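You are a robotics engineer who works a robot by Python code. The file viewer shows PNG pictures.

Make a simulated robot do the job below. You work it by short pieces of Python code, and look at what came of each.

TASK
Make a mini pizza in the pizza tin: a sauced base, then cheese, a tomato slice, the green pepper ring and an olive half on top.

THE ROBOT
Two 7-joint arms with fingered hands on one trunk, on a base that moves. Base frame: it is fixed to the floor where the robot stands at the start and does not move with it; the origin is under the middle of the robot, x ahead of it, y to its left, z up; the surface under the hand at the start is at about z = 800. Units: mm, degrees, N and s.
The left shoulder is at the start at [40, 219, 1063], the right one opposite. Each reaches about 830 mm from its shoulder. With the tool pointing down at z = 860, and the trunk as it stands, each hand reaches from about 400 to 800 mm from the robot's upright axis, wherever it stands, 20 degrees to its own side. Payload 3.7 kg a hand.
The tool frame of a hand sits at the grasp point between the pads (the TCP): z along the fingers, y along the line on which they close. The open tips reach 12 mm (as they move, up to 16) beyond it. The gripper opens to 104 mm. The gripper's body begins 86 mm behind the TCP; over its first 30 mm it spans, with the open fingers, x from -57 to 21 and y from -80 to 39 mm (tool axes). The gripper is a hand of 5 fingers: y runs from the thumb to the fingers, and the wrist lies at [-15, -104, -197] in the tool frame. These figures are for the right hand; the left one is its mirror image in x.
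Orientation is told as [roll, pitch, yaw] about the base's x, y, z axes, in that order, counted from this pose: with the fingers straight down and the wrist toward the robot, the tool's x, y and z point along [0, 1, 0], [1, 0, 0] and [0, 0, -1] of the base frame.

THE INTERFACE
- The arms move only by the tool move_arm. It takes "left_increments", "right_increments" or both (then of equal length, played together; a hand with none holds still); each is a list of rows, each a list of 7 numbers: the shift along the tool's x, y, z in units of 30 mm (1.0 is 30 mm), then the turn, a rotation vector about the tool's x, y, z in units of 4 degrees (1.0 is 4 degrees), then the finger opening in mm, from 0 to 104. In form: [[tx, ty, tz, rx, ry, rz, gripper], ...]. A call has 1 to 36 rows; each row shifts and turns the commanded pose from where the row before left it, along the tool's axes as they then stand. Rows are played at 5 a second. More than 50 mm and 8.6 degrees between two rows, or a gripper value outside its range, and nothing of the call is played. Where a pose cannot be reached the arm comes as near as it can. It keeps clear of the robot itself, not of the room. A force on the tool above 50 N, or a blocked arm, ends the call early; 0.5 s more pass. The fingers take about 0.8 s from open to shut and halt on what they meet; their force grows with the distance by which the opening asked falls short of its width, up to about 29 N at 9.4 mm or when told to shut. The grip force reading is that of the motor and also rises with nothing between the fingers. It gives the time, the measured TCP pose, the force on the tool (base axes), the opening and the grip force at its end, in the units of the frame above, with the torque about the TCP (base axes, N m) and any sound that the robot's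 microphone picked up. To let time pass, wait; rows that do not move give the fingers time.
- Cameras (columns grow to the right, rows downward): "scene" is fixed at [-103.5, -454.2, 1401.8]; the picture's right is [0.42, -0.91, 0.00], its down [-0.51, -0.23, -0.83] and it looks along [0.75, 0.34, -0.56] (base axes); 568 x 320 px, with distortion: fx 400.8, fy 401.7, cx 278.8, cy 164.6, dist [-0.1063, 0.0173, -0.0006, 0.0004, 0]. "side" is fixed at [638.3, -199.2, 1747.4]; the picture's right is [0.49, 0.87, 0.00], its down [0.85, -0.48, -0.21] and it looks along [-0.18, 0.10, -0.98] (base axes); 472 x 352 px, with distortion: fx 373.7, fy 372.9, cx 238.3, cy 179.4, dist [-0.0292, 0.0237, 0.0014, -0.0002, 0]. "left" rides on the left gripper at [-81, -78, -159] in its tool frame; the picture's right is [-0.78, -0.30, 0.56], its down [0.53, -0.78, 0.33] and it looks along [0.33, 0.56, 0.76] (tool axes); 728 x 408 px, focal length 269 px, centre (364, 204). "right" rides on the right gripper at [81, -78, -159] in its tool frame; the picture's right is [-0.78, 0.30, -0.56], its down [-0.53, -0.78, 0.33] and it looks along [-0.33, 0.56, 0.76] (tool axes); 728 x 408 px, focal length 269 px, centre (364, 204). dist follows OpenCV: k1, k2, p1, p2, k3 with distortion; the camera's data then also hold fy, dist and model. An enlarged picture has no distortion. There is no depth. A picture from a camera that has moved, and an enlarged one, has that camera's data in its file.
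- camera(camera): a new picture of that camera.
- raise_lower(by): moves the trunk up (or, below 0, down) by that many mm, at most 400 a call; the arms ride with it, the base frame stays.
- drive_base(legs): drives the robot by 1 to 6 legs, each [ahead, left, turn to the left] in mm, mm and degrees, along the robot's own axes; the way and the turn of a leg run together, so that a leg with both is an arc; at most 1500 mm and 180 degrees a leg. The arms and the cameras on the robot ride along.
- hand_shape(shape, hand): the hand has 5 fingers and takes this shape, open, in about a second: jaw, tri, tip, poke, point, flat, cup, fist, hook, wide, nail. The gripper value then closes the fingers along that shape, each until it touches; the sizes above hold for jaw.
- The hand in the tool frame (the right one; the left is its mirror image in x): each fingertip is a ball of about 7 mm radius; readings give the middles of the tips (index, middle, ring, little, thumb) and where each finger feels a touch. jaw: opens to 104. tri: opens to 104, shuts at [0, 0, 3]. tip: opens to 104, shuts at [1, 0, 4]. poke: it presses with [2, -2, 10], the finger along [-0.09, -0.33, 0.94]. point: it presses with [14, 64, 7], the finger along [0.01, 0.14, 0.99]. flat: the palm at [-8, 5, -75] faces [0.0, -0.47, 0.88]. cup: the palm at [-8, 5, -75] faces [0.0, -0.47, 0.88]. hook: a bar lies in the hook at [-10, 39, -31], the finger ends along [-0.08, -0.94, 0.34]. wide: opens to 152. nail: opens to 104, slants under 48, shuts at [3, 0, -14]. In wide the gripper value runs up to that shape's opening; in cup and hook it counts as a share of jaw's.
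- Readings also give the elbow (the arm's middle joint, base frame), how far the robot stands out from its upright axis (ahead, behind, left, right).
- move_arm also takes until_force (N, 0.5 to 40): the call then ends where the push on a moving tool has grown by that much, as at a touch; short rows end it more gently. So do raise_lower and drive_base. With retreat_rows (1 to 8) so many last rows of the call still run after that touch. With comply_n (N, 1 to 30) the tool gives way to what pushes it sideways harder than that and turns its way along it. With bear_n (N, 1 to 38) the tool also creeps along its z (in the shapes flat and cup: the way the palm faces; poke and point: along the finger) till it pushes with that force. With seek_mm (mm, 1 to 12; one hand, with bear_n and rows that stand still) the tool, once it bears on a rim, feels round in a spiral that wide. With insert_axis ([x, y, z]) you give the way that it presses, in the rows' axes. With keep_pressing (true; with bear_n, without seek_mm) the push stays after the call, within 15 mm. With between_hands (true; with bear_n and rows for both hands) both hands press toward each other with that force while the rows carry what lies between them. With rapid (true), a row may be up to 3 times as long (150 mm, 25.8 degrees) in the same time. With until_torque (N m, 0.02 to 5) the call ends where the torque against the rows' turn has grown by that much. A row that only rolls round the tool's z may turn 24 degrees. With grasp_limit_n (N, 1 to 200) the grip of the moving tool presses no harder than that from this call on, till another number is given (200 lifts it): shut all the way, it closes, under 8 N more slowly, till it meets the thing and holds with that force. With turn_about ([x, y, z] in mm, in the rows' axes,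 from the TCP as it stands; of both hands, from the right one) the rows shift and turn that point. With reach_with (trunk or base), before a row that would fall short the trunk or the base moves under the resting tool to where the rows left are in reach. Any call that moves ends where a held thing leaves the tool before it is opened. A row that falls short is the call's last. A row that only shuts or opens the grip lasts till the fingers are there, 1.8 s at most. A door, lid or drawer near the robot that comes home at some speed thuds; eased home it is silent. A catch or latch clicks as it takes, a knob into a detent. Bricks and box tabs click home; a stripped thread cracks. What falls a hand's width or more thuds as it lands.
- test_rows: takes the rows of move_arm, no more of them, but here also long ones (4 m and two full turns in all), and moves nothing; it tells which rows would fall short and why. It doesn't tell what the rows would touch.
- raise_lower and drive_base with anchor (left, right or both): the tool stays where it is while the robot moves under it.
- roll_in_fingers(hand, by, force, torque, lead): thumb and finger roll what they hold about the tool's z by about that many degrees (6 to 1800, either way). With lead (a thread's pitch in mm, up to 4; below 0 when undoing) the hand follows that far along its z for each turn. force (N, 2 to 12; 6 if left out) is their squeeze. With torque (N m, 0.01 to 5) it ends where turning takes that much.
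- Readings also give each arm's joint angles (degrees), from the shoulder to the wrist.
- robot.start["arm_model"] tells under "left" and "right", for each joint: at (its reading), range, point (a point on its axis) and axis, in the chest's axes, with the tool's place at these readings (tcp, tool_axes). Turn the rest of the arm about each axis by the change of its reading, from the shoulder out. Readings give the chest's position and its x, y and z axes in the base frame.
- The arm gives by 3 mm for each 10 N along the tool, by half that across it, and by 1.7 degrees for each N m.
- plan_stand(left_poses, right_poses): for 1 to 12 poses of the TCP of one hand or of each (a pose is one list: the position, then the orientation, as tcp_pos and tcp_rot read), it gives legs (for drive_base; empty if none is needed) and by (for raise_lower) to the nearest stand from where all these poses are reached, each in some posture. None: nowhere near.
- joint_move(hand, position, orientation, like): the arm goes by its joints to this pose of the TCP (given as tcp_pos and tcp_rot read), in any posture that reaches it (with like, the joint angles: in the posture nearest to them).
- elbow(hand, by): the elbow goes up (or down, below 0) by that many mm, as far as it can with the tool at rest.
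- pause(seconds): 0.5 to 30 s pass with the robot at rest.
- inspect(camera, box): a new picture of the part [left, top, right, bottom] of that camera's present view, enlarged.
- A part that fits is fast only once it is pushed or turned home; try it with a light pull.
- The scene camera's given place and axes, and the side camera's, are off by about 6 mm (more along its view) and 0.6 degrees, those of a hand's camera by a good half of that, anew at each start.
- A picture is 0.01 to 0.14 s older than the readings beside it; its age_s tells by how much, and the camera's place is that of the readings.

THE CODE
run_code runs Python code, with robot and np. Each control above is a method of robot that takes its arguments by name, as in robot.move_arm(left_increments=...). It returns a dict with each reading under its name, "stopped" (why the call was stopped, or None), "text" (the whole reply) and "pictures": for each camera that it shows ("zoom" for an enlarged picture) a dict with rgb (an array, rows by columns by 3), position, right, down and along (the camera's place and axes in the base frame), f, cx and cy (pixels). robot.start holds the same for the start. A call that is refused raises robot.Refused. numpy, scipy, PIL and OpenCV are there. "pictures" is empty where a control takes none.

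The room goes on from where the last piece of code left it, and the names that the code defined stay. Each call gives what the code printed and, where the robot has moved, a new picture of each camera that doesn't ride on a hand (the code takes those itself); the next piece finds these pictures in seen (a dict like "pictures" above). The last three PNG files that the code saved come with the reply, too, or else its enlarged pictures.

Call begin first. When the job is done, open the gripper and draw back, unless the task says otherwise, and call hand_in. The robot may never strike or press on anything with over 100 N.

Request:
begin()

```text
The code runs in /workdir/runs/start0.
time: 0.0
left_tcp_pos: [556.4, 57.2, 1035.7]
left_tcp_rot: [0.1, 0.1, 0.1]
left_force: [-0.5, 0.1, 0.0]
left_moment: [0.01, 0.02, 0.0]
left_gripper_width: 103.3
left_grip_force: 0.0
left_shape: jaw
left_fingertips: [[-6.6, 58.8, 3.0], [11.2, 59.2, 3.3], [27.0, 59.7, 0.2], [42.3, 57.6, -19.5], [0.0, -58.6, 2.0]]
left_joint angles: [102.5, 22.6, -75.4, 87.9, -112.7, 93.5, -118.3]
left_elbow: [333.5, 322.9, 1133.5]
right_tcp_pos: [420.6, -370.1, 1071.0]
right_tcp_rot: [0.0, 0.0, 0.0]
right_force: [0.2, 0.4, 0.2]
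right_moment: [0.02, 0.04, 0.01]
right_gripper_width: 103.5
right_grip_force: 0.0
right_shape: jaw
right_fingertips: [[6.0, 58.3, 2.7], [-10.2, 59.4, 4.0], [-28.3, 58.8, 0.3], [-43.5, 56.9, -19.1], [0.1, -59.0, 1.7]]
right_joint angles: [77.4, 69.0, -29.8, 110.6, -101.1, 106.9, -148.9]
right_elbow: [161.4, -515.2, 1051.6]
trunk travel left (down, up): [-300.0, 171.0]
robot x, y, heading: [2.6, 1.0, 0.0]
stands out: [632.0, 398.0, 392.0, 588.0]
chest position: [2.3, -2.5, 1062.2]
chest axes: [[1.0, 0.0, -0.0017], [0.0, 1.0, 0.0014], [0.0017, -0.0014, 1.0]]
at 0 s; pictures: scene, side
```

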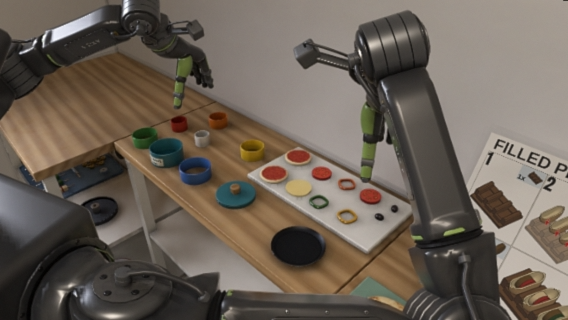

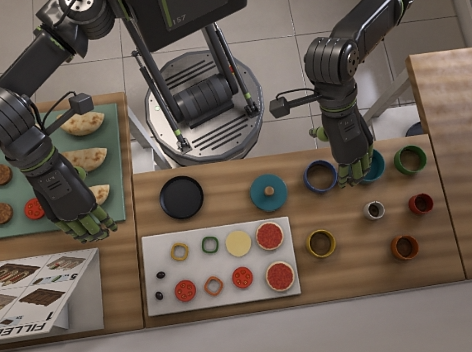

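```python
import cv2, json
from PIL import Image
print(robot.start.keys())
for k,v in robot.start.items():
    if k not in ('pictures','text'): print(k, v)
def save(p,name):
    Image.fromarray(p['rgb']).save(name)
z1=robot.inspect(camera='side',box=[130,165,320,325])
z2=robot.inspect(camera='scene',box=[235,135,425,275])
print(z1['text'])
print({k:(v if k!='rgb' else v.shape) for k,v in z1['pictures']['zoom'].items()})
save(z1['pictures']['zoom'],'a.png');save(z2['pictures']['zoom'],'b.png')
```

```text
dict_keys(['stopped', 'text', 'time', 'left_tcp_pos', 'left_tcp_rot', 'left_force', 'left_moment', 'left_gripper_width', 'left_grip_force', 'left_shape', 'left_fingertips', 'left_joint angles', 'left_elbow', 'right_tcp_pos', 'right_tcp_rot', 'right_force', 'right_moment', 'right_gripper_width', 'right_grip_force', 'right_shape', 'right_fingertips', 'right_joint angles', 'right_elbow', 'trunk travel left (down, up)', 'robot x, y, heading', 'stands out', 'chest position', 'chest axes', 'pictures', 'arm_model'])
stopped None
time 0.0
left_tcp_pos [556.4, 57.2, 1035.7]
left_tcp_rot [0.1, 0.1, 0.1]
left_force [-0.5, 0.1, 0.0]
left_moment [0.01, 0.02, 0.0]
left_gripper_width 103.3
left_grip_force 0.0
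left_shape jaw
left_fingertips [[-6.6, 58.8, 3.0], [11.2, 59.2, 3.3], [27.0, 59.7, 0.2], [42.3, 57.6, -19.5], [0.0, -58.6, 2.0]]
left_joint angles [102.5, 22.6, -75.4, 87.9, -112.7, 93.5, -118.3]
left_elbow [333.5, 322.9, 1133.5]
right_tcp_pos [420.6, -370.1, 1071.0]
right_tcp_rot [0.0, 0.0, 0.0]
right_force [0.2, 0.4, 0.2]
right_moment [0.02, 0.04, 0.01]
right_gripper_width 103.5
right_grip_force 0.0
right_shape jaw
right_fingertips [[6.0, 58.3, 2.7], [-10.2, 59.4, 4.0], [-28.3, 58.8, 0.3], [-43.5, 56.9, -19.1], [0.1, -59.0, 1.7]]
right_joint angles [77.4, 69.0, -29.8, 110.6, -101.1, 106.9, -148.9]
right_elbow [161.4, -515.2, 1051.6]
trunk travel left (down, up) [-300.0, 171.0]
robot x, y, heading [2.6, 1.0, 0.0]
stands out [632.0, 398.0, 392.0, 588.0]
chest position [2.3, -2.5, 1062.2]
chest axes [[1.0, 0.0, -0.0017], [0.0, 1.0, 0.0014], [0.0017, -0.0014, 1.0]]
arm_model {'left': {'at': [102.49, 22.56, -75.37, 87.86, -112.75, 93.48, -118.32], 'range': [[-66.0, 170.0], [-23.0, 147.0], [-147.0, 147.0], [2.0, 144.0], [-164.0, 164.0], [-115.0, 115.0], [-172.0, 172.0]], 'point': [[38.2, 152.1, 0.4], [38.2, 220.7, 0.3], [124.0, 257.2, 19.4], [330.2, 324.6, 70.6], [380.0, 250.7, 105.8], [447.8, 75.8, 172.7], [481.0, 75.7, 128.9]], 'axis': [[0.0, -1.0, 0.0014], [-0.2179, 0.0014, 0.976], [-0.9013, -0.384, -0.2007], [0.3054, -0.2346, -0.9229], [-0.3408, 0.878, -0.336], [0.7018, 0.4754, 0.5305], [-0.6037, 0.0016, 0.7972]], 'slides': [False, False, False, False, False, False, False], 'tcp': [552.7, 60.4, -24.3], 'tool_axes': [[0.0001, 1.0, -0.0019], [1.0, -0.0001, 0.0023], [0.0023, -0.0019, -1.0]]}, 'right': {'at': [77.44, 68.98, -29.83, 110.55, -101.07, 106.94, -148.87], 'range': [[-66.0, 170.0], [-23.0, 147.0], [-147.0, 147.0], [2.0, 144.0], [-164.0, 164.0], [-115.0, 115.0], [-172.0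, 172.0]], 'point': [[38.2, -149.1, 0.9], [38.2, -217.6, 1.0], [71.5, -306.5, -6.3], [162.1, -510.2, -8.2], [217.8, -479.9, 63.6], [312.8, -381.2, 208.1], [346.0, -381.4, 164.3]], 'axis': [[0.0, -1.0, 0.0014], [-0.2158, -0.0014, -0.9764], [0.3502, -0.9336, -0.0761], [-0.6834, -0.3102, 0.6609], [0.4768, 0.4958, 0.7258], [-0.4112, 0.8556, -0.3143], [0.6042, -0.0023, -0.7969]], 'slides': [False, False, False, False, False, False, False], 'tcp': [417.8, -366.8, 11.1], 'tool_axes': [[0.0008, 1.0, -0.0023], [1.0, -0.0008, 0.0029], [0.0029, -0.0023, -1.0]]}}
2.18 times; it has an f, cx and cy of its own
{'position': array([ 638.3, -199.2, 1747.4]), 'right': array([0.4894, 0.8721, 0.    ]), 'down': array([ 0.8529, -0.4786, -0.2086]), 'along': array([-0.1819,  0.1021, -0.978 ]), 'f': 814.5, 'cx': 265.1, 'cy': 31.6, 'age_s': 0.031, 'rgb': (351, 472, 3)}
at 0 s; pictures: a.png, b.png
```

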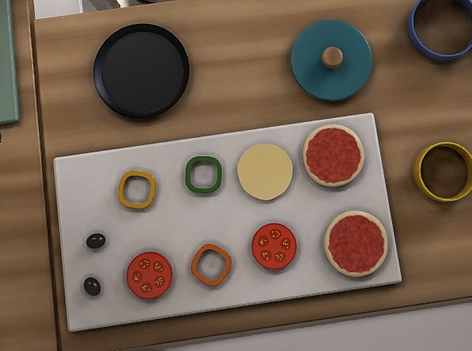

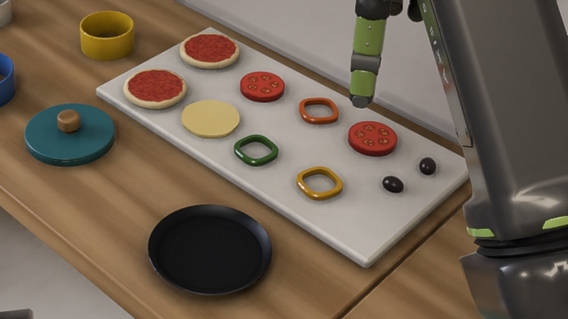

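```python
def ray(p,u,v):
    if 'dist' in p and p['dist'] is not None:
        K=np.array([[p['f'],0,p['cx']],[0,p.get('fy',p['f']),p['cy']],[0,0,1]])
        x,y=cv2.undistortPoints(np.array([[[u,v]]],float),K,np.array(p['dist'],float))[0,0]
    else:
        x=(u-p['cx'])/p['f'];y=(v-p['cy'])/p.get('fy',p['f'])
    d=np.array(p['right'])*x+np.array(p['down'])*y+np.array(p['along'])
    return np.array(p['position'],float),d/np.linalg.norm(d)
def onz(p,u,v,z):
    o,d=ray(p,u,v);return o+d*(z-o[2])/d[2]
def tri(obs):
    A=np.zeros((3,3));b=np.zeros(3)
    for p,u,v in obs:
        o,d=ray(p,u,v);M=np.eye(3)-np.outer(d,d);A+=M;b+=M@o
    X=np.linalg.solve(A,b)
    return X,[round(float(np.linalg.norm(np.cross(X-ray(p,u,v)[0],ray(p,u,v)[1]))),1) for p,u,v in obs]
def proj(p,X):
    d=np.array(X,float)-p['position'];z=d@p['along']
    return p['cx']+p['f']*(d@p['right'])/z,p['cy']+p.get('fy',p['f'])*(d@p['down'])/z
np.set_printoptions(precision=1,suppress=True)
A=z1['pictures']['zoom'];B=z2['pictures']['zoom']
pts={'base1':((333,156),(155,87)),'base2':((357,243),(210,49)),'cheese':((265,171),(210,117)),'green':((204,174),(256,149)),'yellow':((137,189),(320,181)),'tom1':((274,246),(262,84)),'tom2':((149,275),(372,136)),'orange':((211,264),(319,109)),'ol1':((96,240),(393,184)),'ol2':((92,286),(427,165)),'tin':((141,71),(210,248)),'knob':((332,57),(68,116))}
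for k,(a,b) in pts.items():
    print(k,tri([(A,*a),(B,*b)]))
z3=robot.inspect(camera='scene',box=[250,140,345,215]);save(z3['pictures']['zoom'],'a.png')
l=robot.camera(camera='left');r=robot.camera(camera='right')
save(l['pictures']['left'],'b.png');save(r['pictures']['right'],'c.png')
```

```text
base1 (array([ 628.1, -105.4,  822.5]), [0.6, 0.6])
base2 (array([ 723.2, -131.3,  823.6]), [0.4, 0.4])
cheese (array([ 605.3, -180.5,  820.5]), [0.3, 0.3])
green (array([ 575. , -242.6,  820.7]), [0.5, 0.5])
yellow (array([ 553.1, -315.7,  822.4]), [0.7, 0.7])
tom1 (array([ 681.1, -211.8,  823.9]), [0.3, 0.3])
tom2 (array([ 641.1, -345.6,  823.8]), [0.3, 0.3])
orange (array([ 664.2, -281.9,  822.7]), [0.3, 0.3])
ol1 (array([ 579.8, -380.8,  821. ]), [0.6, 0.6])
ol2 (array([ 621. , -405.7,  821.9]), [0.0, 0.0])
tin (array([ 434.9, -250.3,  813.5]), [0.1, 0.1])
knob (array([531. , -50.9, 832.1]), [0.7, 0.7])
at 0 s; pictures: a.png, b.png, c.png
```

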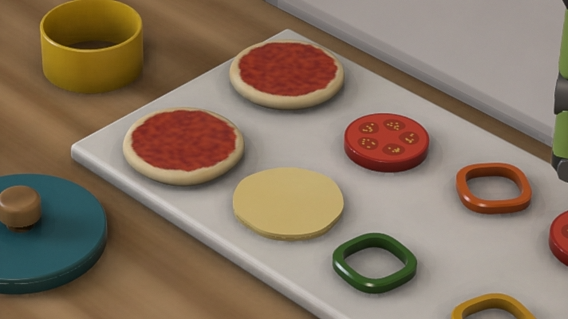

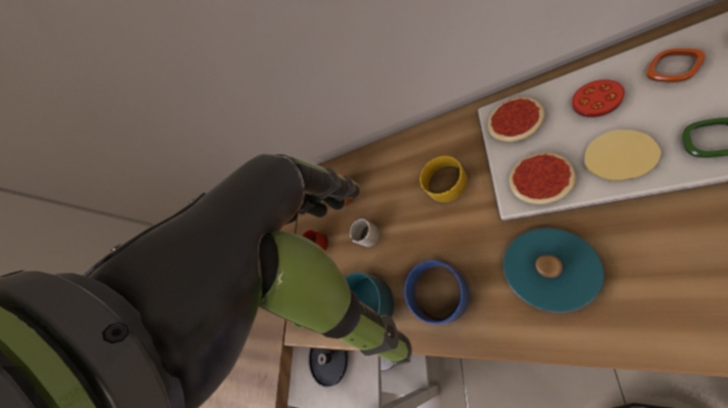

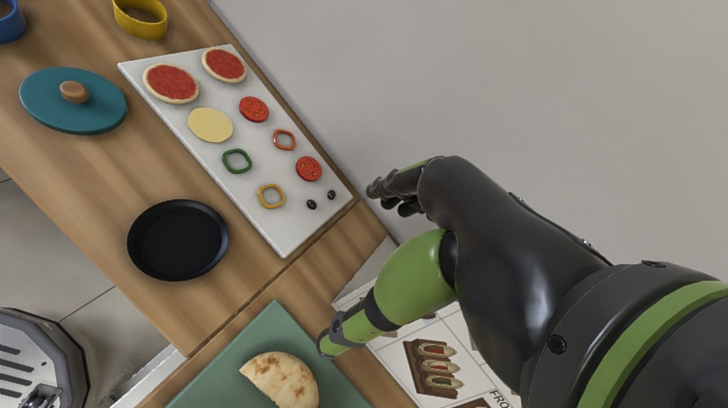

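```python
from scipy.spatial.transform import Rotation as Rot
R0=np.array([[0,1,0],[1,0,0],[0,0,-1.]])
def Rm(rpy): return Rot.from_euler('xyz',rpy,degrees=True).as_matrix()@R0
last=robot.start
def pose(h='right'): return np.array(last[h+'_tcp_pos']),Rm(last[h+'_tcp_rot'])
def mkrows(p0,Ra,p1,Rb,g,step=30,astep=6,n=None):
    rv=Rot.from_matrix(Ra.T@Rb).as_rotvec(degrees=True)
    if n is None: n=max(1,int(np.ceil(np.linalg.norm(p1-p0)/step)),int(np.ceil(np.linalg.norm(rv)/astep)))
    rows=[];R=Ra.copy()
    for i in range(n):
        rows.append([*map(float,R.T@(p1-p0)/n/30),*map(float,rv/n/4),float(g)])
        R=R@Rot.from_rotvec(rv/n,degrees=True).as_matrix()
    return rows
G={'right':104,'left':104}
def show(r,h='right'):
    print('t',r['time'],'stop',r['stopped'],'pos',r[h+'_tcp_pos'],'rot',r[h+'_tcp_rot'],'F',r[h+'_force'],'M',r[h+'_moment'],'w',r[h+'_gripper_width'],'gf',r[h+'_grip_force'])
    for k in r:
        if ('touch' in k or 'sound' in k or 'hear' in k or 'mean' in k): print('  ',k,r[k])
def mv(rows,h='right',quiet=False,**kw):
    global last
    r=robot.move_arm(**{h+'_increments':rows},**kw);last=r;G[h]=rows[-1][6]
    if not quiet: show(r,h)
    return r
def go(p,rpy=None,g=None,h='right',step=30,astep=6,hold=0,quiet=False,**kw):
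    p0,Ra=pose(h);Rb=Ra if rpy is None else Rm(rpy)
    g=G[h] if g is None else g
    rows=mkrows(p0,Ra,np.array(p,float),Rb,g,step,astep)+[[0,0,0,0,0,0,float(g)]]*hold
    while len(rows)>36:
        r=mv(rows[:36],h,True,**kw);rows=rows[36:]
        if r['stopped']: show(r,h);return r
    return mv(rows,h,quiet,**kw)
def test(p,rpy,h='right'):
    p0,Ra=pose(h)
    r=robot.test_rows(**{h+'_increments':mkrows(p0,Ra,np.array(p,float),Rm(rpy),G[h],45,8)})
    print(r['text'])
for n,uv in {'b1':(55,157),'b2':(373,113),'b3':(401,281),'b4':(69,331)}.items(): print(n,onz(A,*uv,816))
print('back',onz(A,160,349,804),onz(A,471,304,804))
for n,(c,e,z) in {'base1':((303,156),(364,156),822),'cheese':((237,171),(293,171),820),'tom':((251,246),(297,246),823),'green':((185,174),(222,174),821),'tin':((93,71),(189,71),813),'ol':((86,240),(106,240),820)}.items():
    print(n,np.linalg.norm(onz(A,*c,z)-onz(A,*e,z)))
print(l['text'])
print(l['pictures']['left'].keys())
z=robot.inspect(camera='right',box=[110,30,370,290]);save(z['pictures']['zoom'],'a.png')
z=robot.inspect(camera='right',box=[135,55,275,150]);save(z['pictures']['zoom'],'b.png')
z=robot.inspect(camera='scene',box=[260,215,340,275]);save(z['pictures']['zoom'],'c.png')
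```

```text
b1 [ 475.3 -380.4  816. ]
b2 [608.6 -40.9 816. ]
b3 [ 782.2 -108.9  816. ]
b4 [ 650.5 -449.8  816. ]
back [ 716.1 -374.6  804. ] [842.7 -52.9 804. ]
base1 68.63134448147885
cheese 62.90270538801024
tom 50.54518006636434
green 41.48445913099718
tin 111.46321060807844
ol 22.080334229016845
taken
dict_keys(['position', 'right', 'down', 'along', 'f', 'cx', 'cy', 'age_s', 'rgb'])
at 0 s; pictures: a.png, b.png, c.png
```

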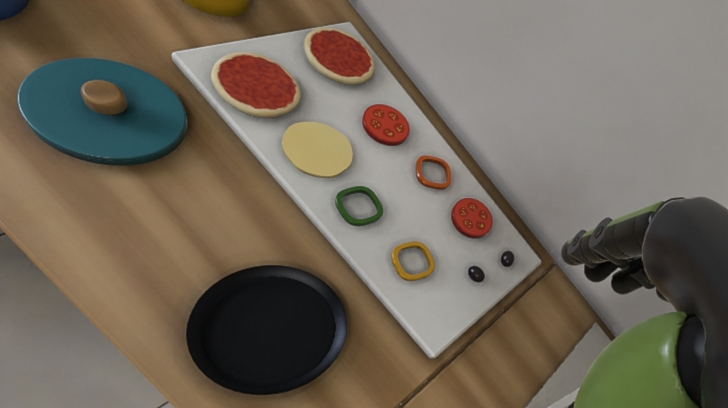

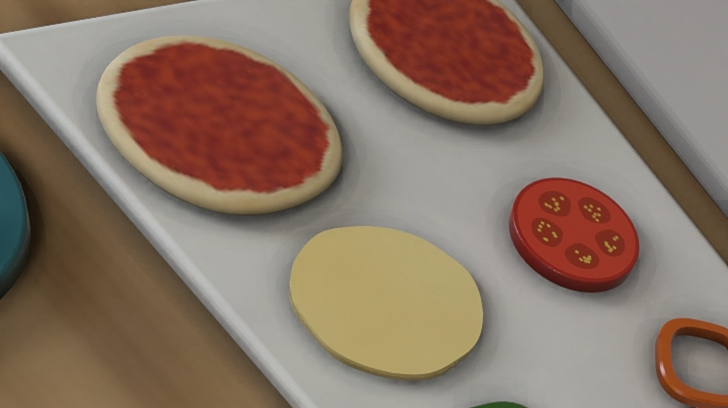

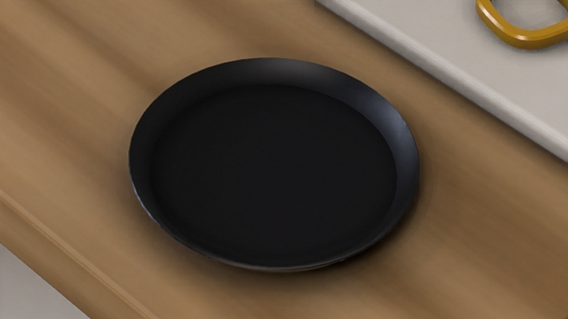

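```python
for s in ['tri','tip','nail']:
    r=robot.hand_shape(shape=s,hand='right');last=r
    print(s,r['right_gripper_width'],r['right_fingertips'])
    for g in ([85,70,62,48,35,20] if s!='tri' else [85,70,50]):
        r=mv([[0,0,0,0,0,0,g]]*2,quiet=True)
        print('  ',g,r['right_gripper_width'],r['right_fingertips'],r['right_grip_force'])
        if (s,g) in [('tri',70),('nail',62),('nail',35)]:
            z=robot.inspect(camera='right',box=[270,120,500,380]);save(z['pictures']['zoom'],f'{s}{g}.png')
print(r['text'])
```

```text
tri 102.3 [[8.7, 57.5, 3.7], [-8.8, 59.3, 3.9], [-25.4, -8.1, -50.0], [-36.2, -10.1, -55.5], [0.1, -59.0, 1.7]]
   85 84.9 [[7.5, 49.1, 4.5], [-9.7, 49.1, 3.6], [-25.7, -7.0, -54.2], [-34.9, -8.4, -62.3], [0.0, -49.6, 2.8]] 0.2
   70 70.3 [[8.0, 41.5, 4.2], [-8.2, 42.2, 4.4], [-25.7, -7.0, -54.2], [-34.9, -8.4, -62.3], [0.2, -41.7, 2.7]] 0.2
   50 48.3 [[8.0, 32.6, 3.9], [-8.0, 31.6, 3.4], [-25.7, -7.0, -54.2], [-34.9, -8.4, -62.3], [0.2, -32.5, 3.2]] 0.1
tip 98.8 [[1.3, 57.3, 1.7], [-9.4, -4.3, -45.1], [-25.7, -7.0, -54.2], [-34.9, -8.4, -62.3], [0.7, -60.0, 2.5]]
   85 83.9 [[0.1, 49.4, 4.2], [-8.7, -4.2, -46.9], [-25.7, -7.0, -54.2], [-37.0, -7.4, -62.1], [-0.4, -49.3, 2.3]] 0.1
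   70 69.5 [[0.4, 41.7, 4.4], [-8.7, -4.2, -46.9], [-25.7, -7.0, -54.2], [-35.9, -8.0, -61.4], [0.3, -43.2, 2.2]] 0.1
   62 61.3 [[-0.1, 37.7, 4.2], [-8.7, -4.2, -46.9], [-25.7, -7.0, -54.2], [-36.8, -8.0, -62.3], [0.3, -38.0, 3.8]] 0.1
   48 47.9 [[1.2, 31.8, 4.0], [-8.7, -4.2, -46.9], [-25.7, -7.0, -54.2], [-36.0, -8.7, -61.2], [0.1, -31.5, 3.4]] 0.0
   35 33.0 [[-0.2, 24.5, 3.3], [-8.7, -4.2, -46.9], [-25.7, -7.0, -54.2], [-36.0, -8.7, -61.2], [-0.5, -26.7, 3.9]] 0.1
   20 18.2 [[0.5, 15.1, 3.5], [-8.2, -3.8, -46.7], [-24.0, -7.1, -55.5], [-37.1, -8.1, -62.5], [-0.3, -17.6, 1.9]] 0.0
nail 103.9 [[-0.5, 58.6, 1.8], [-8.2, -3.8, -46.7], [-24.0, -7.1, -55.5], [-37.1, -8.1, -62.5], [-0.2, -59.3, 2.0]]
   85 83.8 [[0.8, 40.5, 5.1], [-9.0, -3.7, -49.1], [-24.5, -6.6, -57.8], [-35.7, -8.0, -63.9], [0.3, -42.1, 4.6]] 0.2
   70 69.7 [[-0.7, 40.7, 1.4], [-9.1, -3.8, -47.2], [-24.7, -6.8, -54.5], [-36.1, -8.7, -62.0], [0.3, -42.6, 1.7]] 0.0
   62 64.3 [[0.8, 29.1, -3.1], [-9.0, -3.2, -50.6], [-25.0, -6.3, -58.0], [-35.7, -7.8, -64.7], [1.3, -31.3, -2.0]] 9.0
   48 47.6 [[1.8, 31.2, -13.3], [-9.3, -3.9, -47.5], [-24.8, -7.4, -55.6], [-36.9, -8.1, -62.1], [0.8, -32.0, -14.1]] 0.1
   35 35.5 [[1.6, 23.9, -13.9], [-9.3, -3.9, -47.5], [-24.8, -7.4, -55.6], [-35.9, -7.9, -61.8], [2.2, -25.1, -14.9]] 0.1
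   20 21.0 [[3.3, 17.4, -12.7], [-9.3, -3.9, -47.5], [-25.3, -7.2, -54.9], [-35.9, -7.9, -61.8], [2.0, -18.1, -15.5]] 0.1
time: 21.9
left_tcp_pos: [556.5, 57.5, 1035.5]
left_tcp_rot: [0.1, 0.1, 0.1]
left_force: [-0.6, 0.3, 0.4]
left_mean force: [-0.12, 0.0, 0.09]
left_moment: [0.02, -0.01, 0.01]
left_gripper_width: 103.3
left_grip_force: 0.0
left_shape: jaw
left_fingertips: [[-6.6, 58.8, 3.0], [11.2, 59.2, 3.3], [27.0, 59.7, 0.2], [42.3, 57.6, -19.5], [0.0, -58.6, 2.0]]
left_joint angles: [102.5, 22.6, -75.4, 87.8, -112.7, 93.5, -118.4]
left_elbow: [333.5, 322.9, 1133.5]
right_tcp_pos: [419.7, -367.8, 1071.1]
right_tcp_rot: [0.1, 0.1, 0.0]
right_force: [0.3, -0.2, 0.2]
right_mean force: [0.03, 0.01, 0.0]
right_moment: [0.0, 0.01, -0.02]
right_gripper_width: 21.0
right_grip_force: 0.1
right_shape: nail
right_fingertips: [[3.3, 17.4, -12.7], [-9.3, -3.9, -47.5], [-25.3, -7.2, -54.9], [-35.9, -7.9, -61.8], [2.0, -18.1, -15.5]]
right_joint angles: [77.8, 68.8, -29.8, 110.7, -100.9, 107.4, -148.6]
right_elbow: [167.7, -509.6, 1054.6]
right joints allow a turn about the tool's z of: [120.0, -20.0]
trunk travel left (down, up): [-300.0, 171.0]
robot x, y, heading: [2.6, 1.0, 0.0]
stands out: [632.0, 398.0, 392.0, 588.0]
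chest position: [2.3, -2.5, 1062.2]
chest axes: [[1.0, 0.0, -0.0017], [0.0, 1.0, 0.0014], [0.0017, -0.0014, 1.0]]
at 22 s; pictures: scene, side, tri70.png, nail62.png, nail35.png
```

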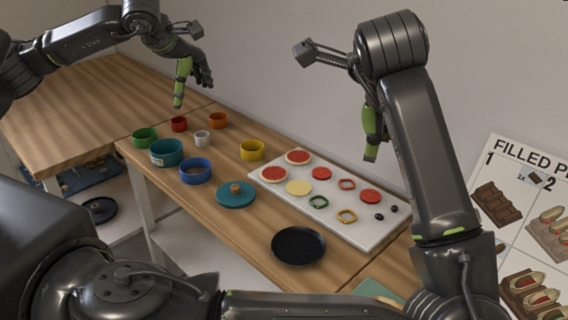

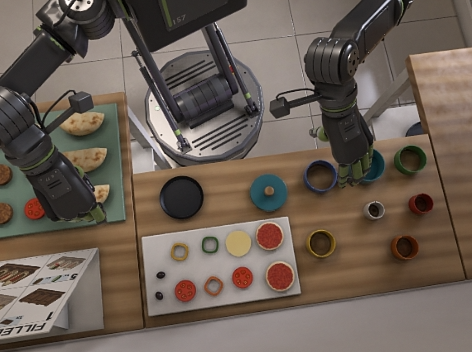

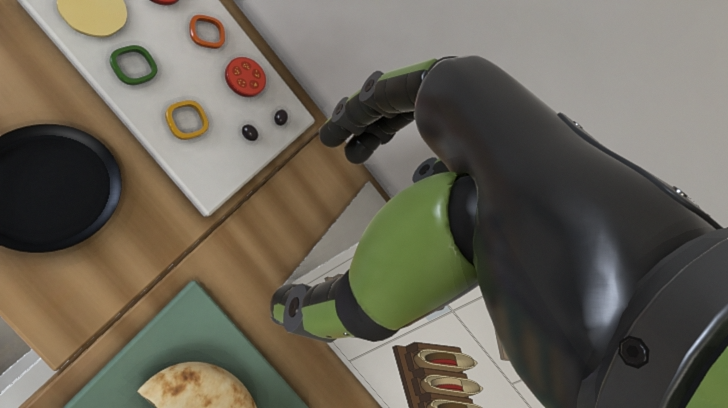

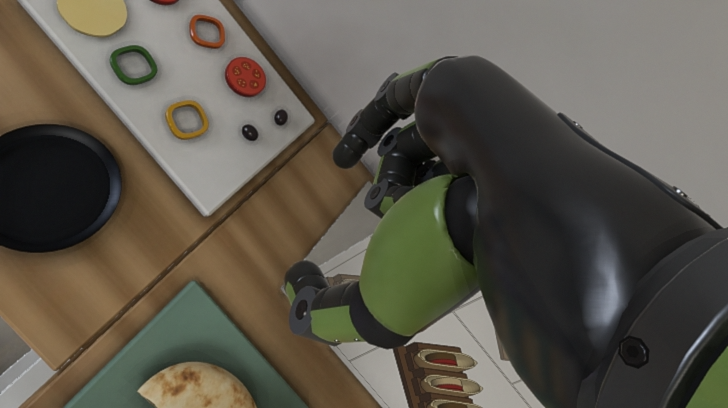

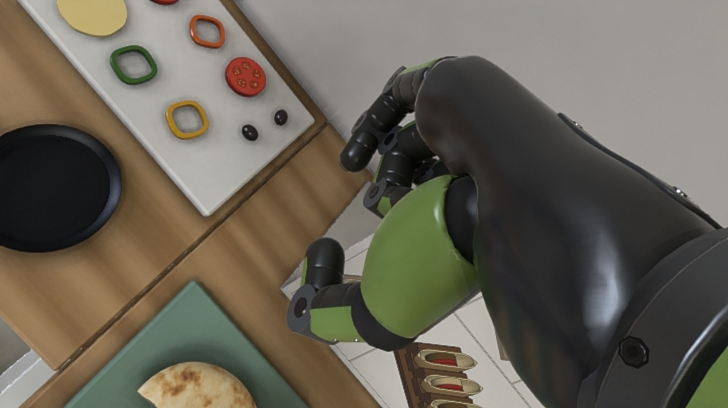

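```python
r=robot.hand_shape(shape='tri',hand='right');last=r;G['right']=104
test([450,330,1070],[0,0,15],'left')
r=go([450,330,1070],[0,0,15],h='left')
print(r['left_elbow'],r['stands out'])
for p,y in [([628,-105,830],-55),([605,-180,828],-65),([605,-180,828],20),([435,-250,825],-55),([435,-250,825],0),([580,-380,830],-20),([681,-212,830],-65)]:
    print(p,y);test(p,[0,0,y])
```

```text
every row is in reach
left fingertips at the last pose, as now bent (base frame): [[507.0, 340.0, 1068.0], [503.0, 357.0, 1067.0], [500.0, 374.0, 1070.0], [493.0, 388.0, 1089.0], [392.0, 316.0, 1068.0]]
t 26.5 stop None pos [449.9, 333.1, 1069.1] rot [0.1, -0.1, 14.9] F [0.2, -0.5, 0.2] M [-0.03, -0.01, 0.03] w 103.3 gf 0.1
[176.1, 503.8, 1106.7] [523.0, 399.0, 574.0, 587.0]
[628, -105, 830] -55
every row is in reach
right fingertips at the last pose, as now bent (base frame): [[671.0, -149.0, 826.0], [656.0, -159.0, 825.0], [605.0, -114.0, 884.0], [595.0, -119.0, 891.0], [595.0, -56.0, 828.0]]
[605, -180, 828] -65
every row is in reach
right fingertips at the last pose, as now bent (base frame): [[639.0, -230.0, 824.0], [623.0, -237.0, 823.0], [581.0, -184.0, 882.0], [570.0, -188.0, 889.0], [581.0, -126.0, 826.0]]
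[605, -180, 828] 20
every row is in reach
right fingertips at the last pose, as now bent (base frame): [[659.0, -152.0, 824.0], [665.0, -169.0, 823.0], [608.0, -206.0, 882.0], [611.0, -217.0, 889.0], [550.0, -201.0, 826.0]]
[435, -250, 825] -55
every row is in reach
right fingertips at the last pose, as now bent (base frame): [[478.0, -293.0, 820.0], [463.0, -304.0, 819.0], [412.0, -259.0, 878.0], [402.0, -264.0, 885.0], [402.0, -201.0, 822.0]]
[435, -250, 825] 0
every row is in reach
right fingertips at the last pose, as now bent (base frame): [[495.0, -241.0, 820.0], [495.0, -259.0, 819.0], [429.0, -275.0, 878.0], [428.0, -286.0, 885.0], [376.0, -250.0, 822.0]]
[580, -380, 830] -20
every row is in reach
right fingertips at the last pose, as now bent (base frame): [[640.0, -392.0, 826.0], [634.0, -409.0, 825.0], [566.0, -401.0, 884.0], [561.0, -411.0, 891.0], [525.0, -360.0, 828.0]]
[681, -212, 830] -65
every row is in reach
right fingertips at the last pose, as now bent (base frame): [[716.0, -262.0, 826.0], [699.0, -270.0, 825.0], [657.0, -216.0, 884.0], [646.0, -220.0, 891.0], [657.0, -158.0, 828.0]]
at 29 s; pictures: scene, side
```

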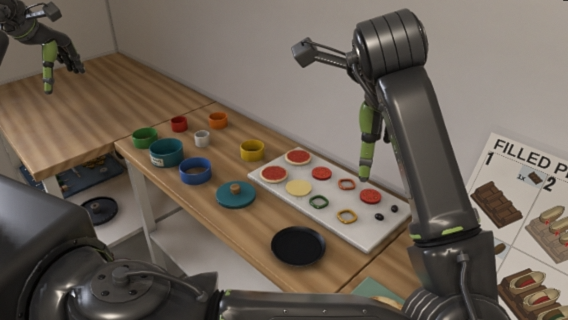

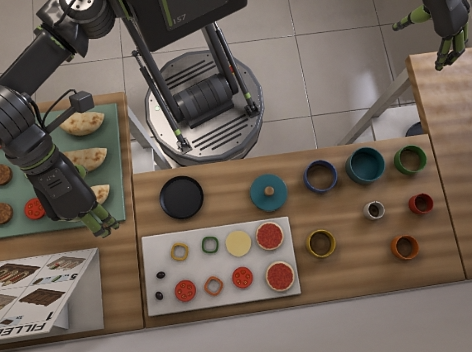

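```python
views=[]
def snap(name=None):
    p=robot.camera(camera='right')['pictures']['right']
    p['tcp']=pose()
    views.append(p)
    if name: save(p,name)
    return p
go([480,-330,930],[0,0,0],g=104,hold=2);snap('a.png')
go([560,-250,910],[0,0,-30],hold=2);snap('b.png')
go([600,-200,900],[0,0,-60],hold=2);snap('c.png')
print(last['right_elbow'],last['right_joint angles'])
```

```text
t 33.0 stop None pos [481.7, -330.8, 928.7] rot [0.0, 0.1, 0.0] F [-0.2, 1.1, 0.9] M [0.03, -0.03, 0.0] w 96.1 gf 0.0
   left_mean force [-0.1, 0.08, 0.19]
   right_mean force [0.27, 0.08, 0.13]
t 36.3 stop None pos [558.7, -250.0, 910.0] rot [0.1, -0.1, -29.9] F [0.3, -0.2, -0.1] M [-0.02, 0.0, 0.02] w 96.1 gf 0.0
   left_mean force [0.25, 0.23, -0.03]
   right_mean force [0.44, -0.2, -0.34]
t 39.1 stop None pos [602.0, -199.6, 900.4] rot [0.0, -0.1, -60.2] F [-0.3, 1.0, -0.2] M [-0.02, -0.03, 0.01] w 96.1 gf 0.1
   left_mean force [0.23, 0.36, 0.32]
   right_mean force [-0.03, 0.01, -0.38]
[336.5, -330.7, 1070.8] [89.1, 24.3, -83.5, 75.8, -128.4, 107.4, -76.0]
at 40 s; pictures: scene, side, a.png, b.png, c.png
```

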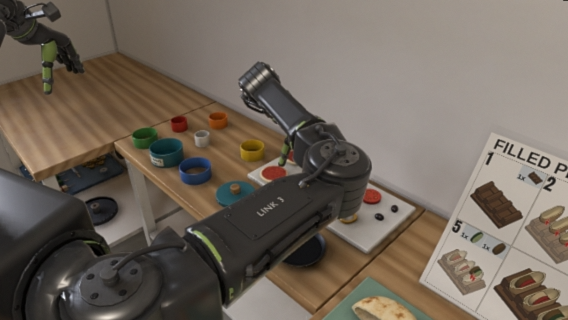

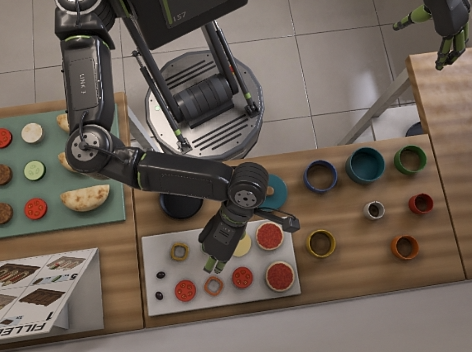

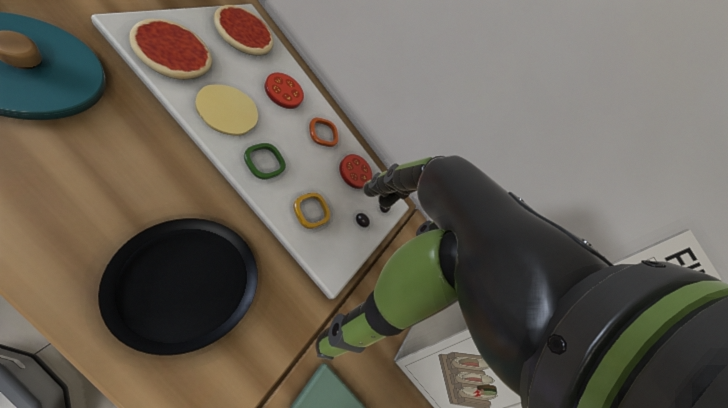

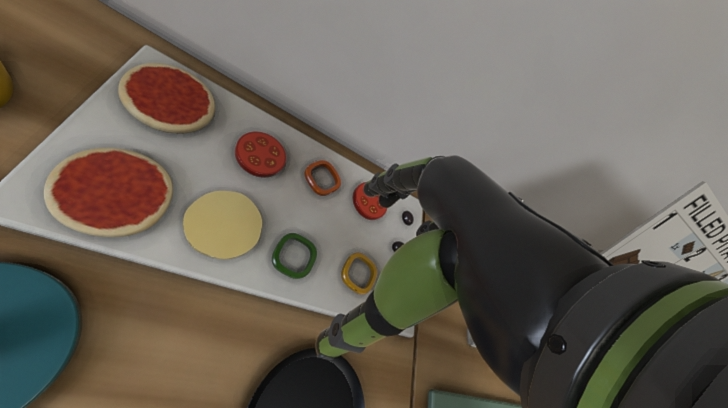

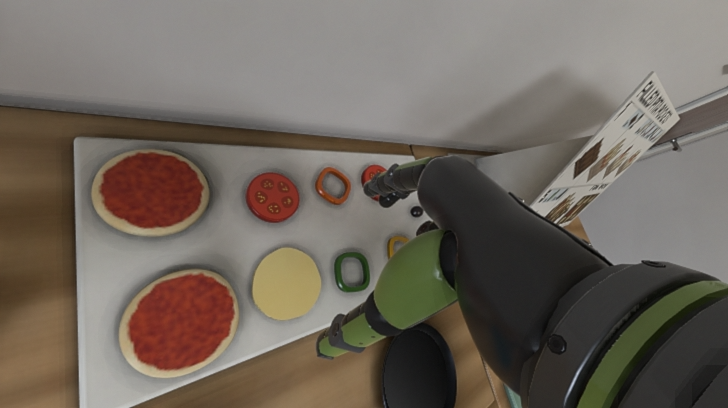

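```python
print(last['right_fingertips'])
go([628,-105,890],[0,0,-55],hold=2);snap('a.png')
go([470,-220,890],[0,0,-55],hold=2);snap('b.png')
go([600,-300,890],[0,0,10],hold=2);snap('c.png')
print(last['right_elbow'],last['right_joint angles'],last['right_fingertips'])
```

```text
[[8.5, 58.8, 2.9], [-9.1, 59.6, 3.7], [-25.3, -7.2, -54.9], [-35.9, -7.9, -61.8], [0.1, -59.9, 1.3]]
t 43.1 stop None pos [627.9, -102.3, 888.8] rot [0.1, -0.1, -54.9] F [0.7, -0.4, 0.3] M [-0.01, 0.0, -0.01] w 96.1 gf 0.1
   left_mean force [0.35, -0.43, 0.17]
   right_mean force [0.09, 0.49, -0.35]
t 46.1 stop None pos [471.0, -224.7, 886.6] rot [0.1, -0.1, -54.9] F [-0.2, -0.6, -0.4] M [0.01, 0.04, 0.05] w 96.1 gf 0.1
   left_mean force [0.08, 0.11, -0.04]
   right_mean force [-0.14, -0.46, -0.17]
t 50.3 stop None pos [596.5, -297.4, 893.4] rot [0.1, 0.2, 10.0] F [0.3, -0.3, 0.2] M [0.02, 0.04, -0.03] w 96.1 gf 0.0
   left_mean force [-0.08, -0.09, 0.04]
   right_mean force [0.22, -0.06, 0.13]
[237.6, -466.3, 1097.3] [100.4, 54.9, -100.1, 87.0, -99.3, 54.8, -153.4] [[8.5, 58.8, 2.9], [-9.1, 59.6, 3.7], [-25.3, -7.2, -54.9], [-35.9, -7.9, -61.8], [0.1, -59.9, 1.3]]
at 51 s; pictures: scene, side, a.png, b.png, c.png
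```

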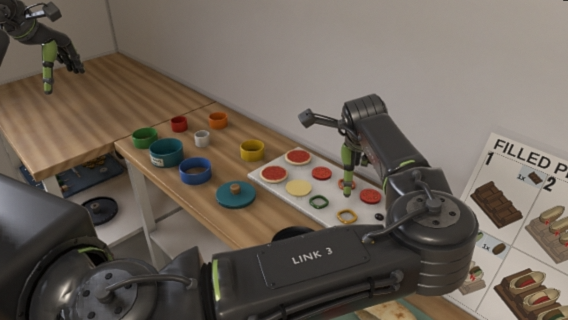

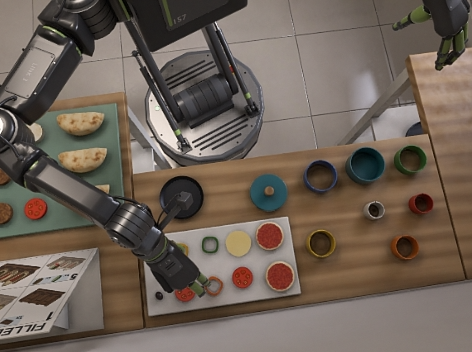

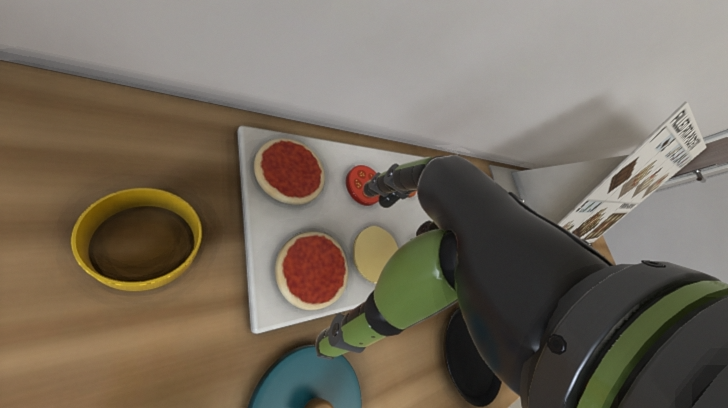

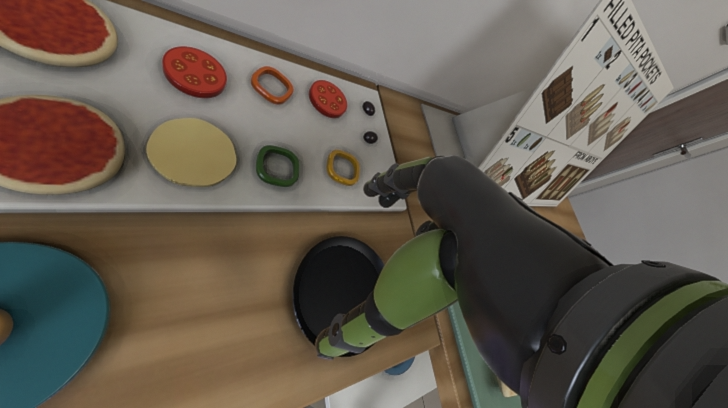

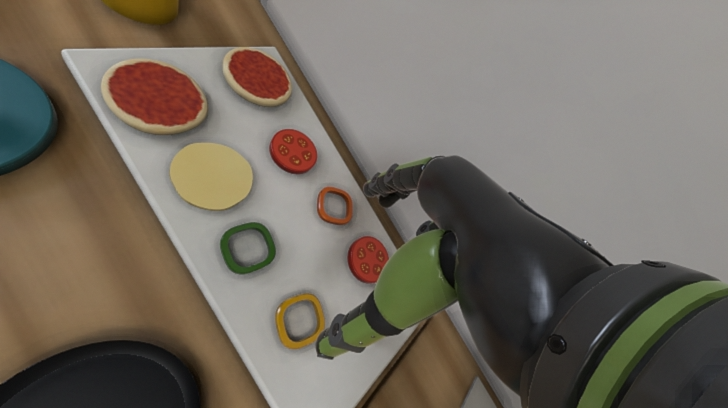

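```python
from scipy.optimize import least_squares
def colmask(p,kind):
    hsv=cv2.cvtColor(p['rgb'],cv2.COLOR_RGB2HSV).astype(int);H,S,V=hsv[...,0],hsv[...,1],hsv[...,2]
    if kind=='red': m=((H<8)|(H>172))&(S>130)&(V>50)
    if kind=='base': m=(((H<28)|(H>172))&(S>60)&(V>60))
    if kind=='cheese': m=(H>17)&(H<32)&(S>75)&(V>70)
    if kind=='green': m=(H>38)&(H<85)&(S>80)
    if kind=='yellow': m=(H>14)&(H<28)&(S>150)
    if kind=='orange': m=(H>4)&(H<16)&(S>140)
    if kind=='dark': m=V<75
    return m.astype(np.uint8)
def hullpts(p,kind,X,rad):
    m=colmask(p,kind)
    poly=np.array([proj(p,np.array(X)+[rad*np.cos(a),rad*np.sin(a),0]) for a in np.linspace(0,2*np.pi,40)])
    roi=np.zeros_like(m);cv2.fillPoly(roi,[np.round(poly).astype(np.int32)],1)
    m=m*roi
    n,lab,st,_=cv2.connectedComponentsWithStats(m)
    if n<2: return None
    i=1+np.argmax(st[1:,4])
    c=max(cv2.findContours((lab==i).astype(np.uint8),cv2.RETR_EXTERNAL,cv2.CHAIN_APPROX_NONE)[0],key=len)
    return cv2.convexHull(c)[:,0].astype(float)
def cen(p,h,z):
    P=np.array([onz(p,u,v,z) for u,v in h])
    M=cv2.moments((P[:,:2]-P[0,:2]).astype(np.float32))
    c=np.array([M['m10']/M['m00']+P[0,0],M['m01']/M['m00']+P[0,1],z])
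    return c,2*np.sqrt(M['m00']/np.pi),P
objs={'base1':('base',[628,-105,820],43,[0,1,2,3,5]),'base2':('base',[723,-131,820],42,[1,2,3,5]),'cheese':('cheese',[605,-180,818],40,[0,1,2,4,5]),
'green':('green',[575,-242,819],32,[0,1,2,4,5]),'tom1':('red',[681,-212,820],35,[0,1,2,4,5]),'tom2':('red',[641,-345,820],35,[4]),'orange':('orange',[664,-282,820],32,[0,1,2,4,5]),'yellow':('yellow',[553,-315,820],32,[0,4]),'ol1':('dark',[580,-381,820],19,[0,4]),'ol2':('dark',[621,-405,820],19,[1,4])}
obs=[]
ims=[v['rgb'].copy() for v in views]
for k,(kind,X,rad,vs) in objs.items():
    for i in vs:
        h=hullpts(views[i],kind,X,rad)
        c,d,_=cen(views[i],h,X[2]);print(k,i,c,round(d,1))
        obs.append((k,i,proj(views[i],c)))
        cv2.polylines(ims[i],[h.astype(np.int32)],True,(0,255,255),1)
Image.fromarray(np.vstack([np.hstack(ims[j:j+2]) for j in (0,2,4)])).save('a.png')
```

```text
base1 0 [ 622.5 -104.4  820. ] 69.0
base1 1 [ 626.6 -102.6  820. ] 68.3
base1 2 [ 629.7 -100.3  820. ] 67.9
base1 3 [630.1 -99.1 820. ] 67.6
base1 5 [ 625.8 -103.7  820. ] 68.9
base2 1 [ 719.5 -128.3  820. ] 69.7
base2 2 [ 722.6 -126.2  820. ] 69.4
base2 3 [ 722.4 -123.8  820. ] 68.8
base2 5 [ 720.2 -127.   820. ] 72.9
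cheese 0 [ 599.8 -177.3  818. ] 60.4
cheese 1 [ 604.4 -175.9  818. ] 60.4
cheese 2 [ 607.8 -173.   818. ] 60.0
cheese 4 [ 603.1 -173.2  818. ] 61.3
cheese 5 [ 603.6 -176.9  818. ] 60.3
green 0 [ 570.6 -238.   819. ] 41.0
green 1 [ 574.8 -236.5  819. ] 41.1
green 2 [ 578.2 -233.2  819. ] 41.1
green 4 [ 573.5 -233.5  819. ] 41.5
green 5 [ 574.2 -237.6  819. ] 41.1
tom1 0 [ 673.4 -207.6  820. ] 49.3
tom1 1 [ 678.3 -205.9  820. ] 49.1
tom1 2 [ 681.5 -203.3  820. ] 48.4
tom1 4 [ 677.  -203.1  820. ] 50.0
tom1 5 [ 677.3 -207.3  820. ] 48.9
tom2 4 [ 638.3 -333.8  820. ] 48.8
orange 0 [ 656.6 -275.4  820. ] 40.9
orange 1 [ 661.6 -272.9  820. ] 41.2
orange 2 [ 665.2 -269.9  820. ] 40.6
orange 4 [ 660.3 -270.5  820. ] 41.5
orange 5 [ 661.  -275.2  820. ] 41.1
yellow 0 [ 548.8 -308.8  820. ] 40.2
yellow 4 [ 552.2 -303.3  820. ] 40.8
ol1 0 [ 575.2 -372.1  820. ] 18.8
ol1 4 [ 578.7 -369.3  820. ] 16.1
ol2 1 [ 620. -394.  820.] 17.9
ol2 4 [ 619.1 -393.   820. ] 16.9
at 51 s; pictures: a.png
```

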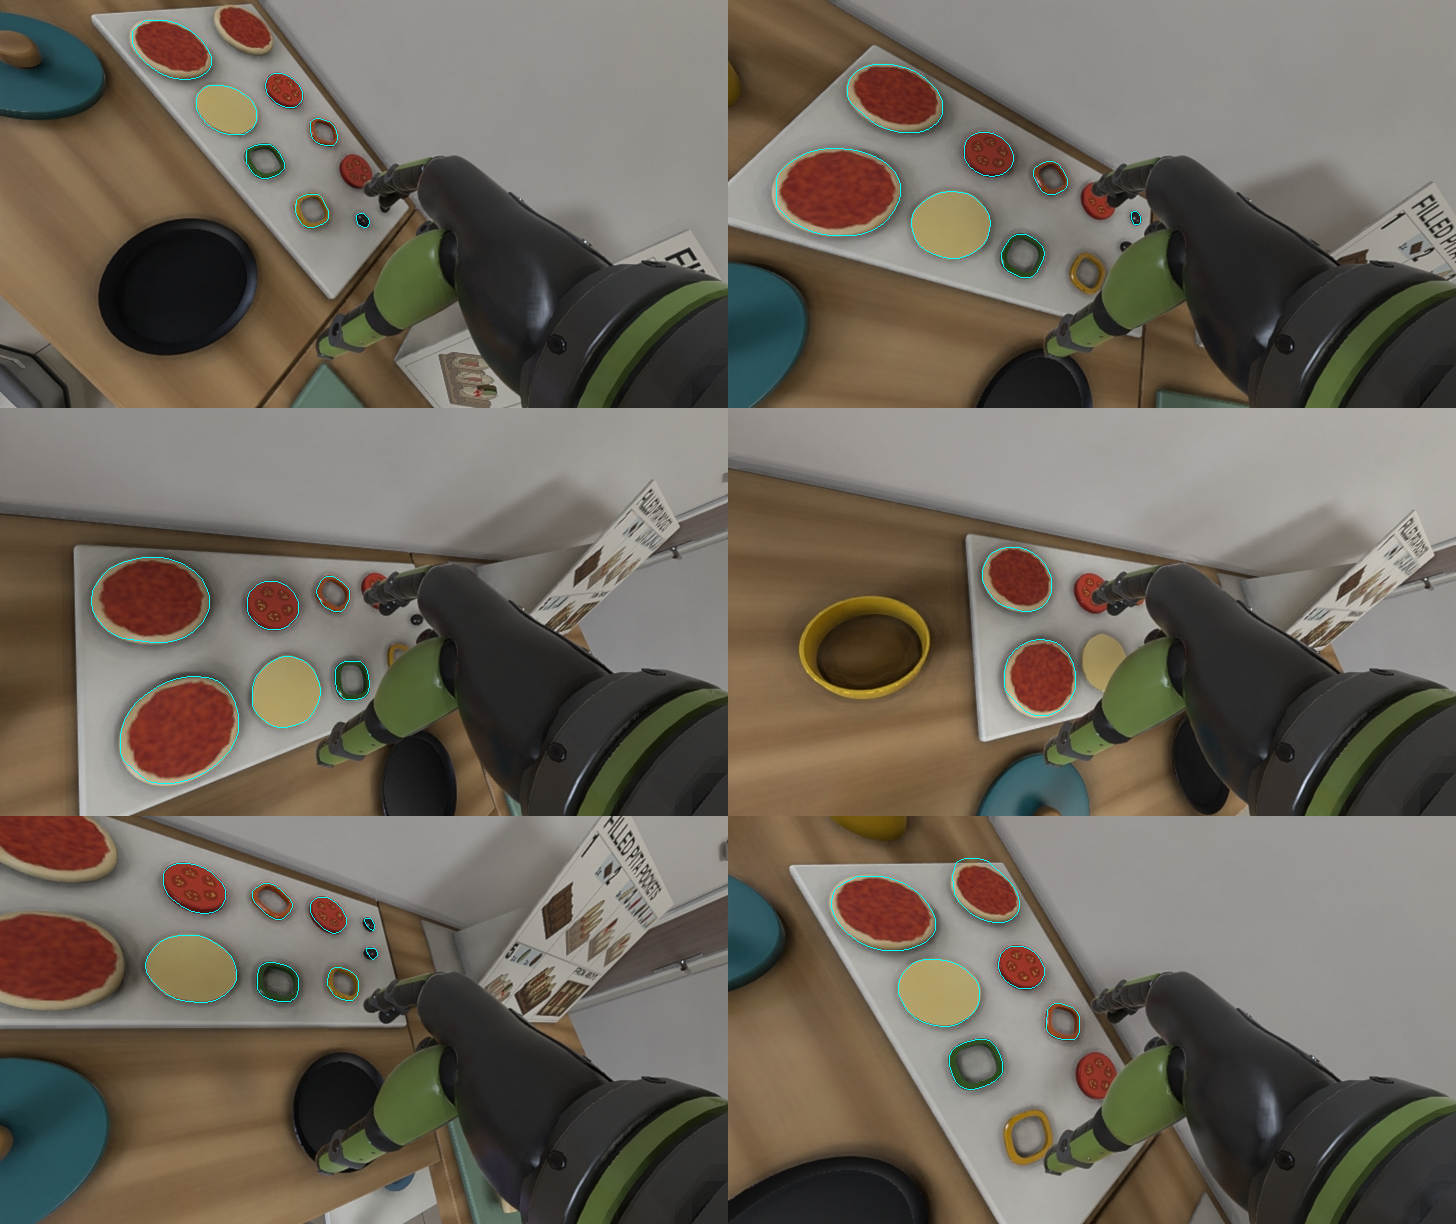

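```python
obs=[o for o in obs if not (o[0]=='base2' and o[1]==5)]
names=[k for k in objs if sum(o[0]==k for o in obs)>1]
def corr(p,c):
    Rc=np.array([p['right'],p['down'],p['along']]).T
    q=dict(p);q['position']=p['position']+Rc@c[:3]
    Rn=Rc@Rot.from_rotvec(c[3:6],degrees=True).as_matrix()
    q['right'],q['down'],q['along']=Rn.T
    return q
def res(x):
    c=x[:6];out=[*(c[:3]/3*0.5),*(c[3:]/0.35*0.5)]
    for k,i,uv in obs:
        if k in names:
            j=names.index(k);out+=list(np.array(proj(corr(views[i],c),x[6+3*j:9+3*j]))-uv)
    return out
x0=np.r_[np.zeros(6),np.array([objs[k][1] for k in names],float).ravel()]
s=least_squares(res,x0,loss='soft_l1')
CC=s.x[:6];print(np.round(CC,2).tolist(),np.std(s.fun[6:]))
POS={k:s.x[6+3*j:9+3*j] for j,k in enumerate(names)}
for k in POS: print(k,POS[k])
cov=np.linalg.inv(s.jac.T@s.jac)*0.25;print(np.sqrt(np.diag(cov))[:12])
# fingertip check
p=corr(views[5],CC);tp,tR=p['tcp']
for f in last['right_fingertips']: print(proj(p,tp+tR@np.array(f)),proj(views[5],tp+tR@np.array(f)))
# tin
h=hullpts(views[0],'dark',[435,-250,810],70);
for z in (805,810,815): print(cen(corr(views[0],CC),h,z)[:2])
for k,(kind,X,rad,vs) in objs.items():
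    if k in POS: print(k,[round(cen(corr(views[i],CC),hullpts(views[i],kind,X,rad),POS[k][2])[1],1) for i in vs])
```

```text
[-0.07, 1.14, -0.47, 0.22, 0.17, 0.31] 0.4812553670959862
base1 [ 629.5 -101.3  815.1]
base2 [ 725.  -128.1  814.2]
cheese [ 606.9 -175.8  811.5]
green [ 576.3 -238.2  812.3]
tom1 [ 682.8 -207.1  813.9]
orange [ 666.1 -277.1  812.9]
yellow [ 554.1 -311.1  812.3]
ol1 [ 579.5 -375.3  815.9]
ol2 [ 620.1 -396.6  819.1]
[1.8 1.2 2.4 0.2 0.2 0.1 0.4 0.4 3.1 0.6 0.4 3.2]
(np.float64(372.6485754503958), np.float64(186.47002940832658)) (np.float64(373.4693679817658), np.float64(186.79451529870155))
(np.float64(388.15088720161793), np.float64(197.48209116526235)) (np.float64(388.95172247582116), np.float64(197.87590630175742))
(np.float64(445.01144257683666), np.float64(264.8757041565236)) (np.float64(445.6018355610386), np.float64(266.43706510036986))
(np.float64(467.1579917726675), np.float64(272.4773311298474)) (np.float64(467.7909204630106), np.float64(274.22019267490316))
(np.float64(330.46879317708164), np.float64(341.7965484597578)) (np.float64(330.385325987501), np.float64(342.5779439162925))
(array([ 437.2, -245.8,  805. ]), np.float64(115.1426697263))
(array([ 436.5, -245.8,  810. ]), np.float64(113.10433704583728))
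(array([ 435.9, -245.9,  815. ]), np.float64(111.06600481513608))
base1 [np.float64(70.9), np.float64(69.9), np.float64(69.2), np.float64(69.2), np.float64(70.9)]
base2 [np.float64(71.9), np.float64(71.4), np.float64(71.0), np.float64(75.5)]
cheese [np.float64(62.4), np.float64(62.2), np.float64(61.7), np.float64(63.4), np.float64(62.3)]
green [np.float64(42.2), np.float64(42.3), np.float64(42.3), np.float64(43.0), np.float64(42.4)]
tom1 [np.float64(50.9), np.float64(50.6), np.float64(49.8), np.float64(51.8), np.float64(50.5)]
orange [np.float64(42.4), np.float64(42.6), np.float64(42.1), np.float64(43.3), np.float64(42.5)]
yellow [np.float64(41.6), np.float64(42.5)]
ol1 [np.float64(19.2), np.float64(16.6)]
ol2 [np.float64(18.0), np.float64(17.2)]
at 51 s; pictures: none, as the robot has not moved
```

```python
def gof(p,rpy,g=None,tol=0.7,**kw):
    r=go(p,rpy,g,quiet=True,**kw)
    for i in range(3):
        if r['stopped']: break
        if np.linalg.norm(pose()[0]-p)<tol: break
        r=go(p,rpy,g,quiet=True,hold=1)
    show1(r);return r
def show1(r,h='right'):
    print('t',r['time'],'stop',r['stopped'],'pos',r[h+'_tcp_pos'],'rot',r[h+'_tcp_rot'],'F',r[h+'_force'],r.get(h+'_mean force'),'w',r[h+'_gripper_width'],'gf',r[h+'_grip_force'],{k:r[k] for k in r if any(s in k for s in('touch','sound','feel','hear'))})
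show=show1
def tips():
    p,R=pose();return np.array([p+R@np.array(f) for f in last['right_fingertips']])
def zoom(box,name=None,cam='right'):
    p=robot.inspect(camera=cam,box=box)['pictures']['zoom']
    if name: save(p,name)
    return p
p5=corr(views[5],CC);p2=corr(views[2],CC);p3=corr(views[3],CC)
print(tri([(p5,63,50),(p3,253,332)]),tri([(p5,274,47),(p2,76,138),(p3,239,126)]))
gof([629.5,-101.3,880],[0,0,-60],g=86)
gof([629.5,-101.3,842],[0,0,-60],g=86,step=15)
print(tips())
snap('a.png');zoom([250,150,470,380],'b.png')
```

```text
(array([610.9, -35.6, 807.2]), [0.4, 0.4]) (array([ 783.6, -103.5,  807.6]), [0.3, 0.4, 0.3])
t 58.1 stop None pos [630.6, -100.4, 879.2] rot [-0.1, 0.3, -60.3] F [0.2, 1.1, 0.1] None w 84.3 gf 0.1 {}
t 60.8 stop None pos [628.1, -102.2, 842.1] rot [0.2, -0.2, -59.9] F [0.1, -0.3, -0.2] None w 84.3 gf 0.1 {}
[[ 660.9 -141.1  838.3]
 [ 645.5 -150.3  837.6]
 [ 602.3 -108.6  896.9]
 [ 592.8 -113.3  903.7]
 [ 602.7  -58.2  839. ]]
at 61 s; pictures: scene, side, a.png, b.png
```

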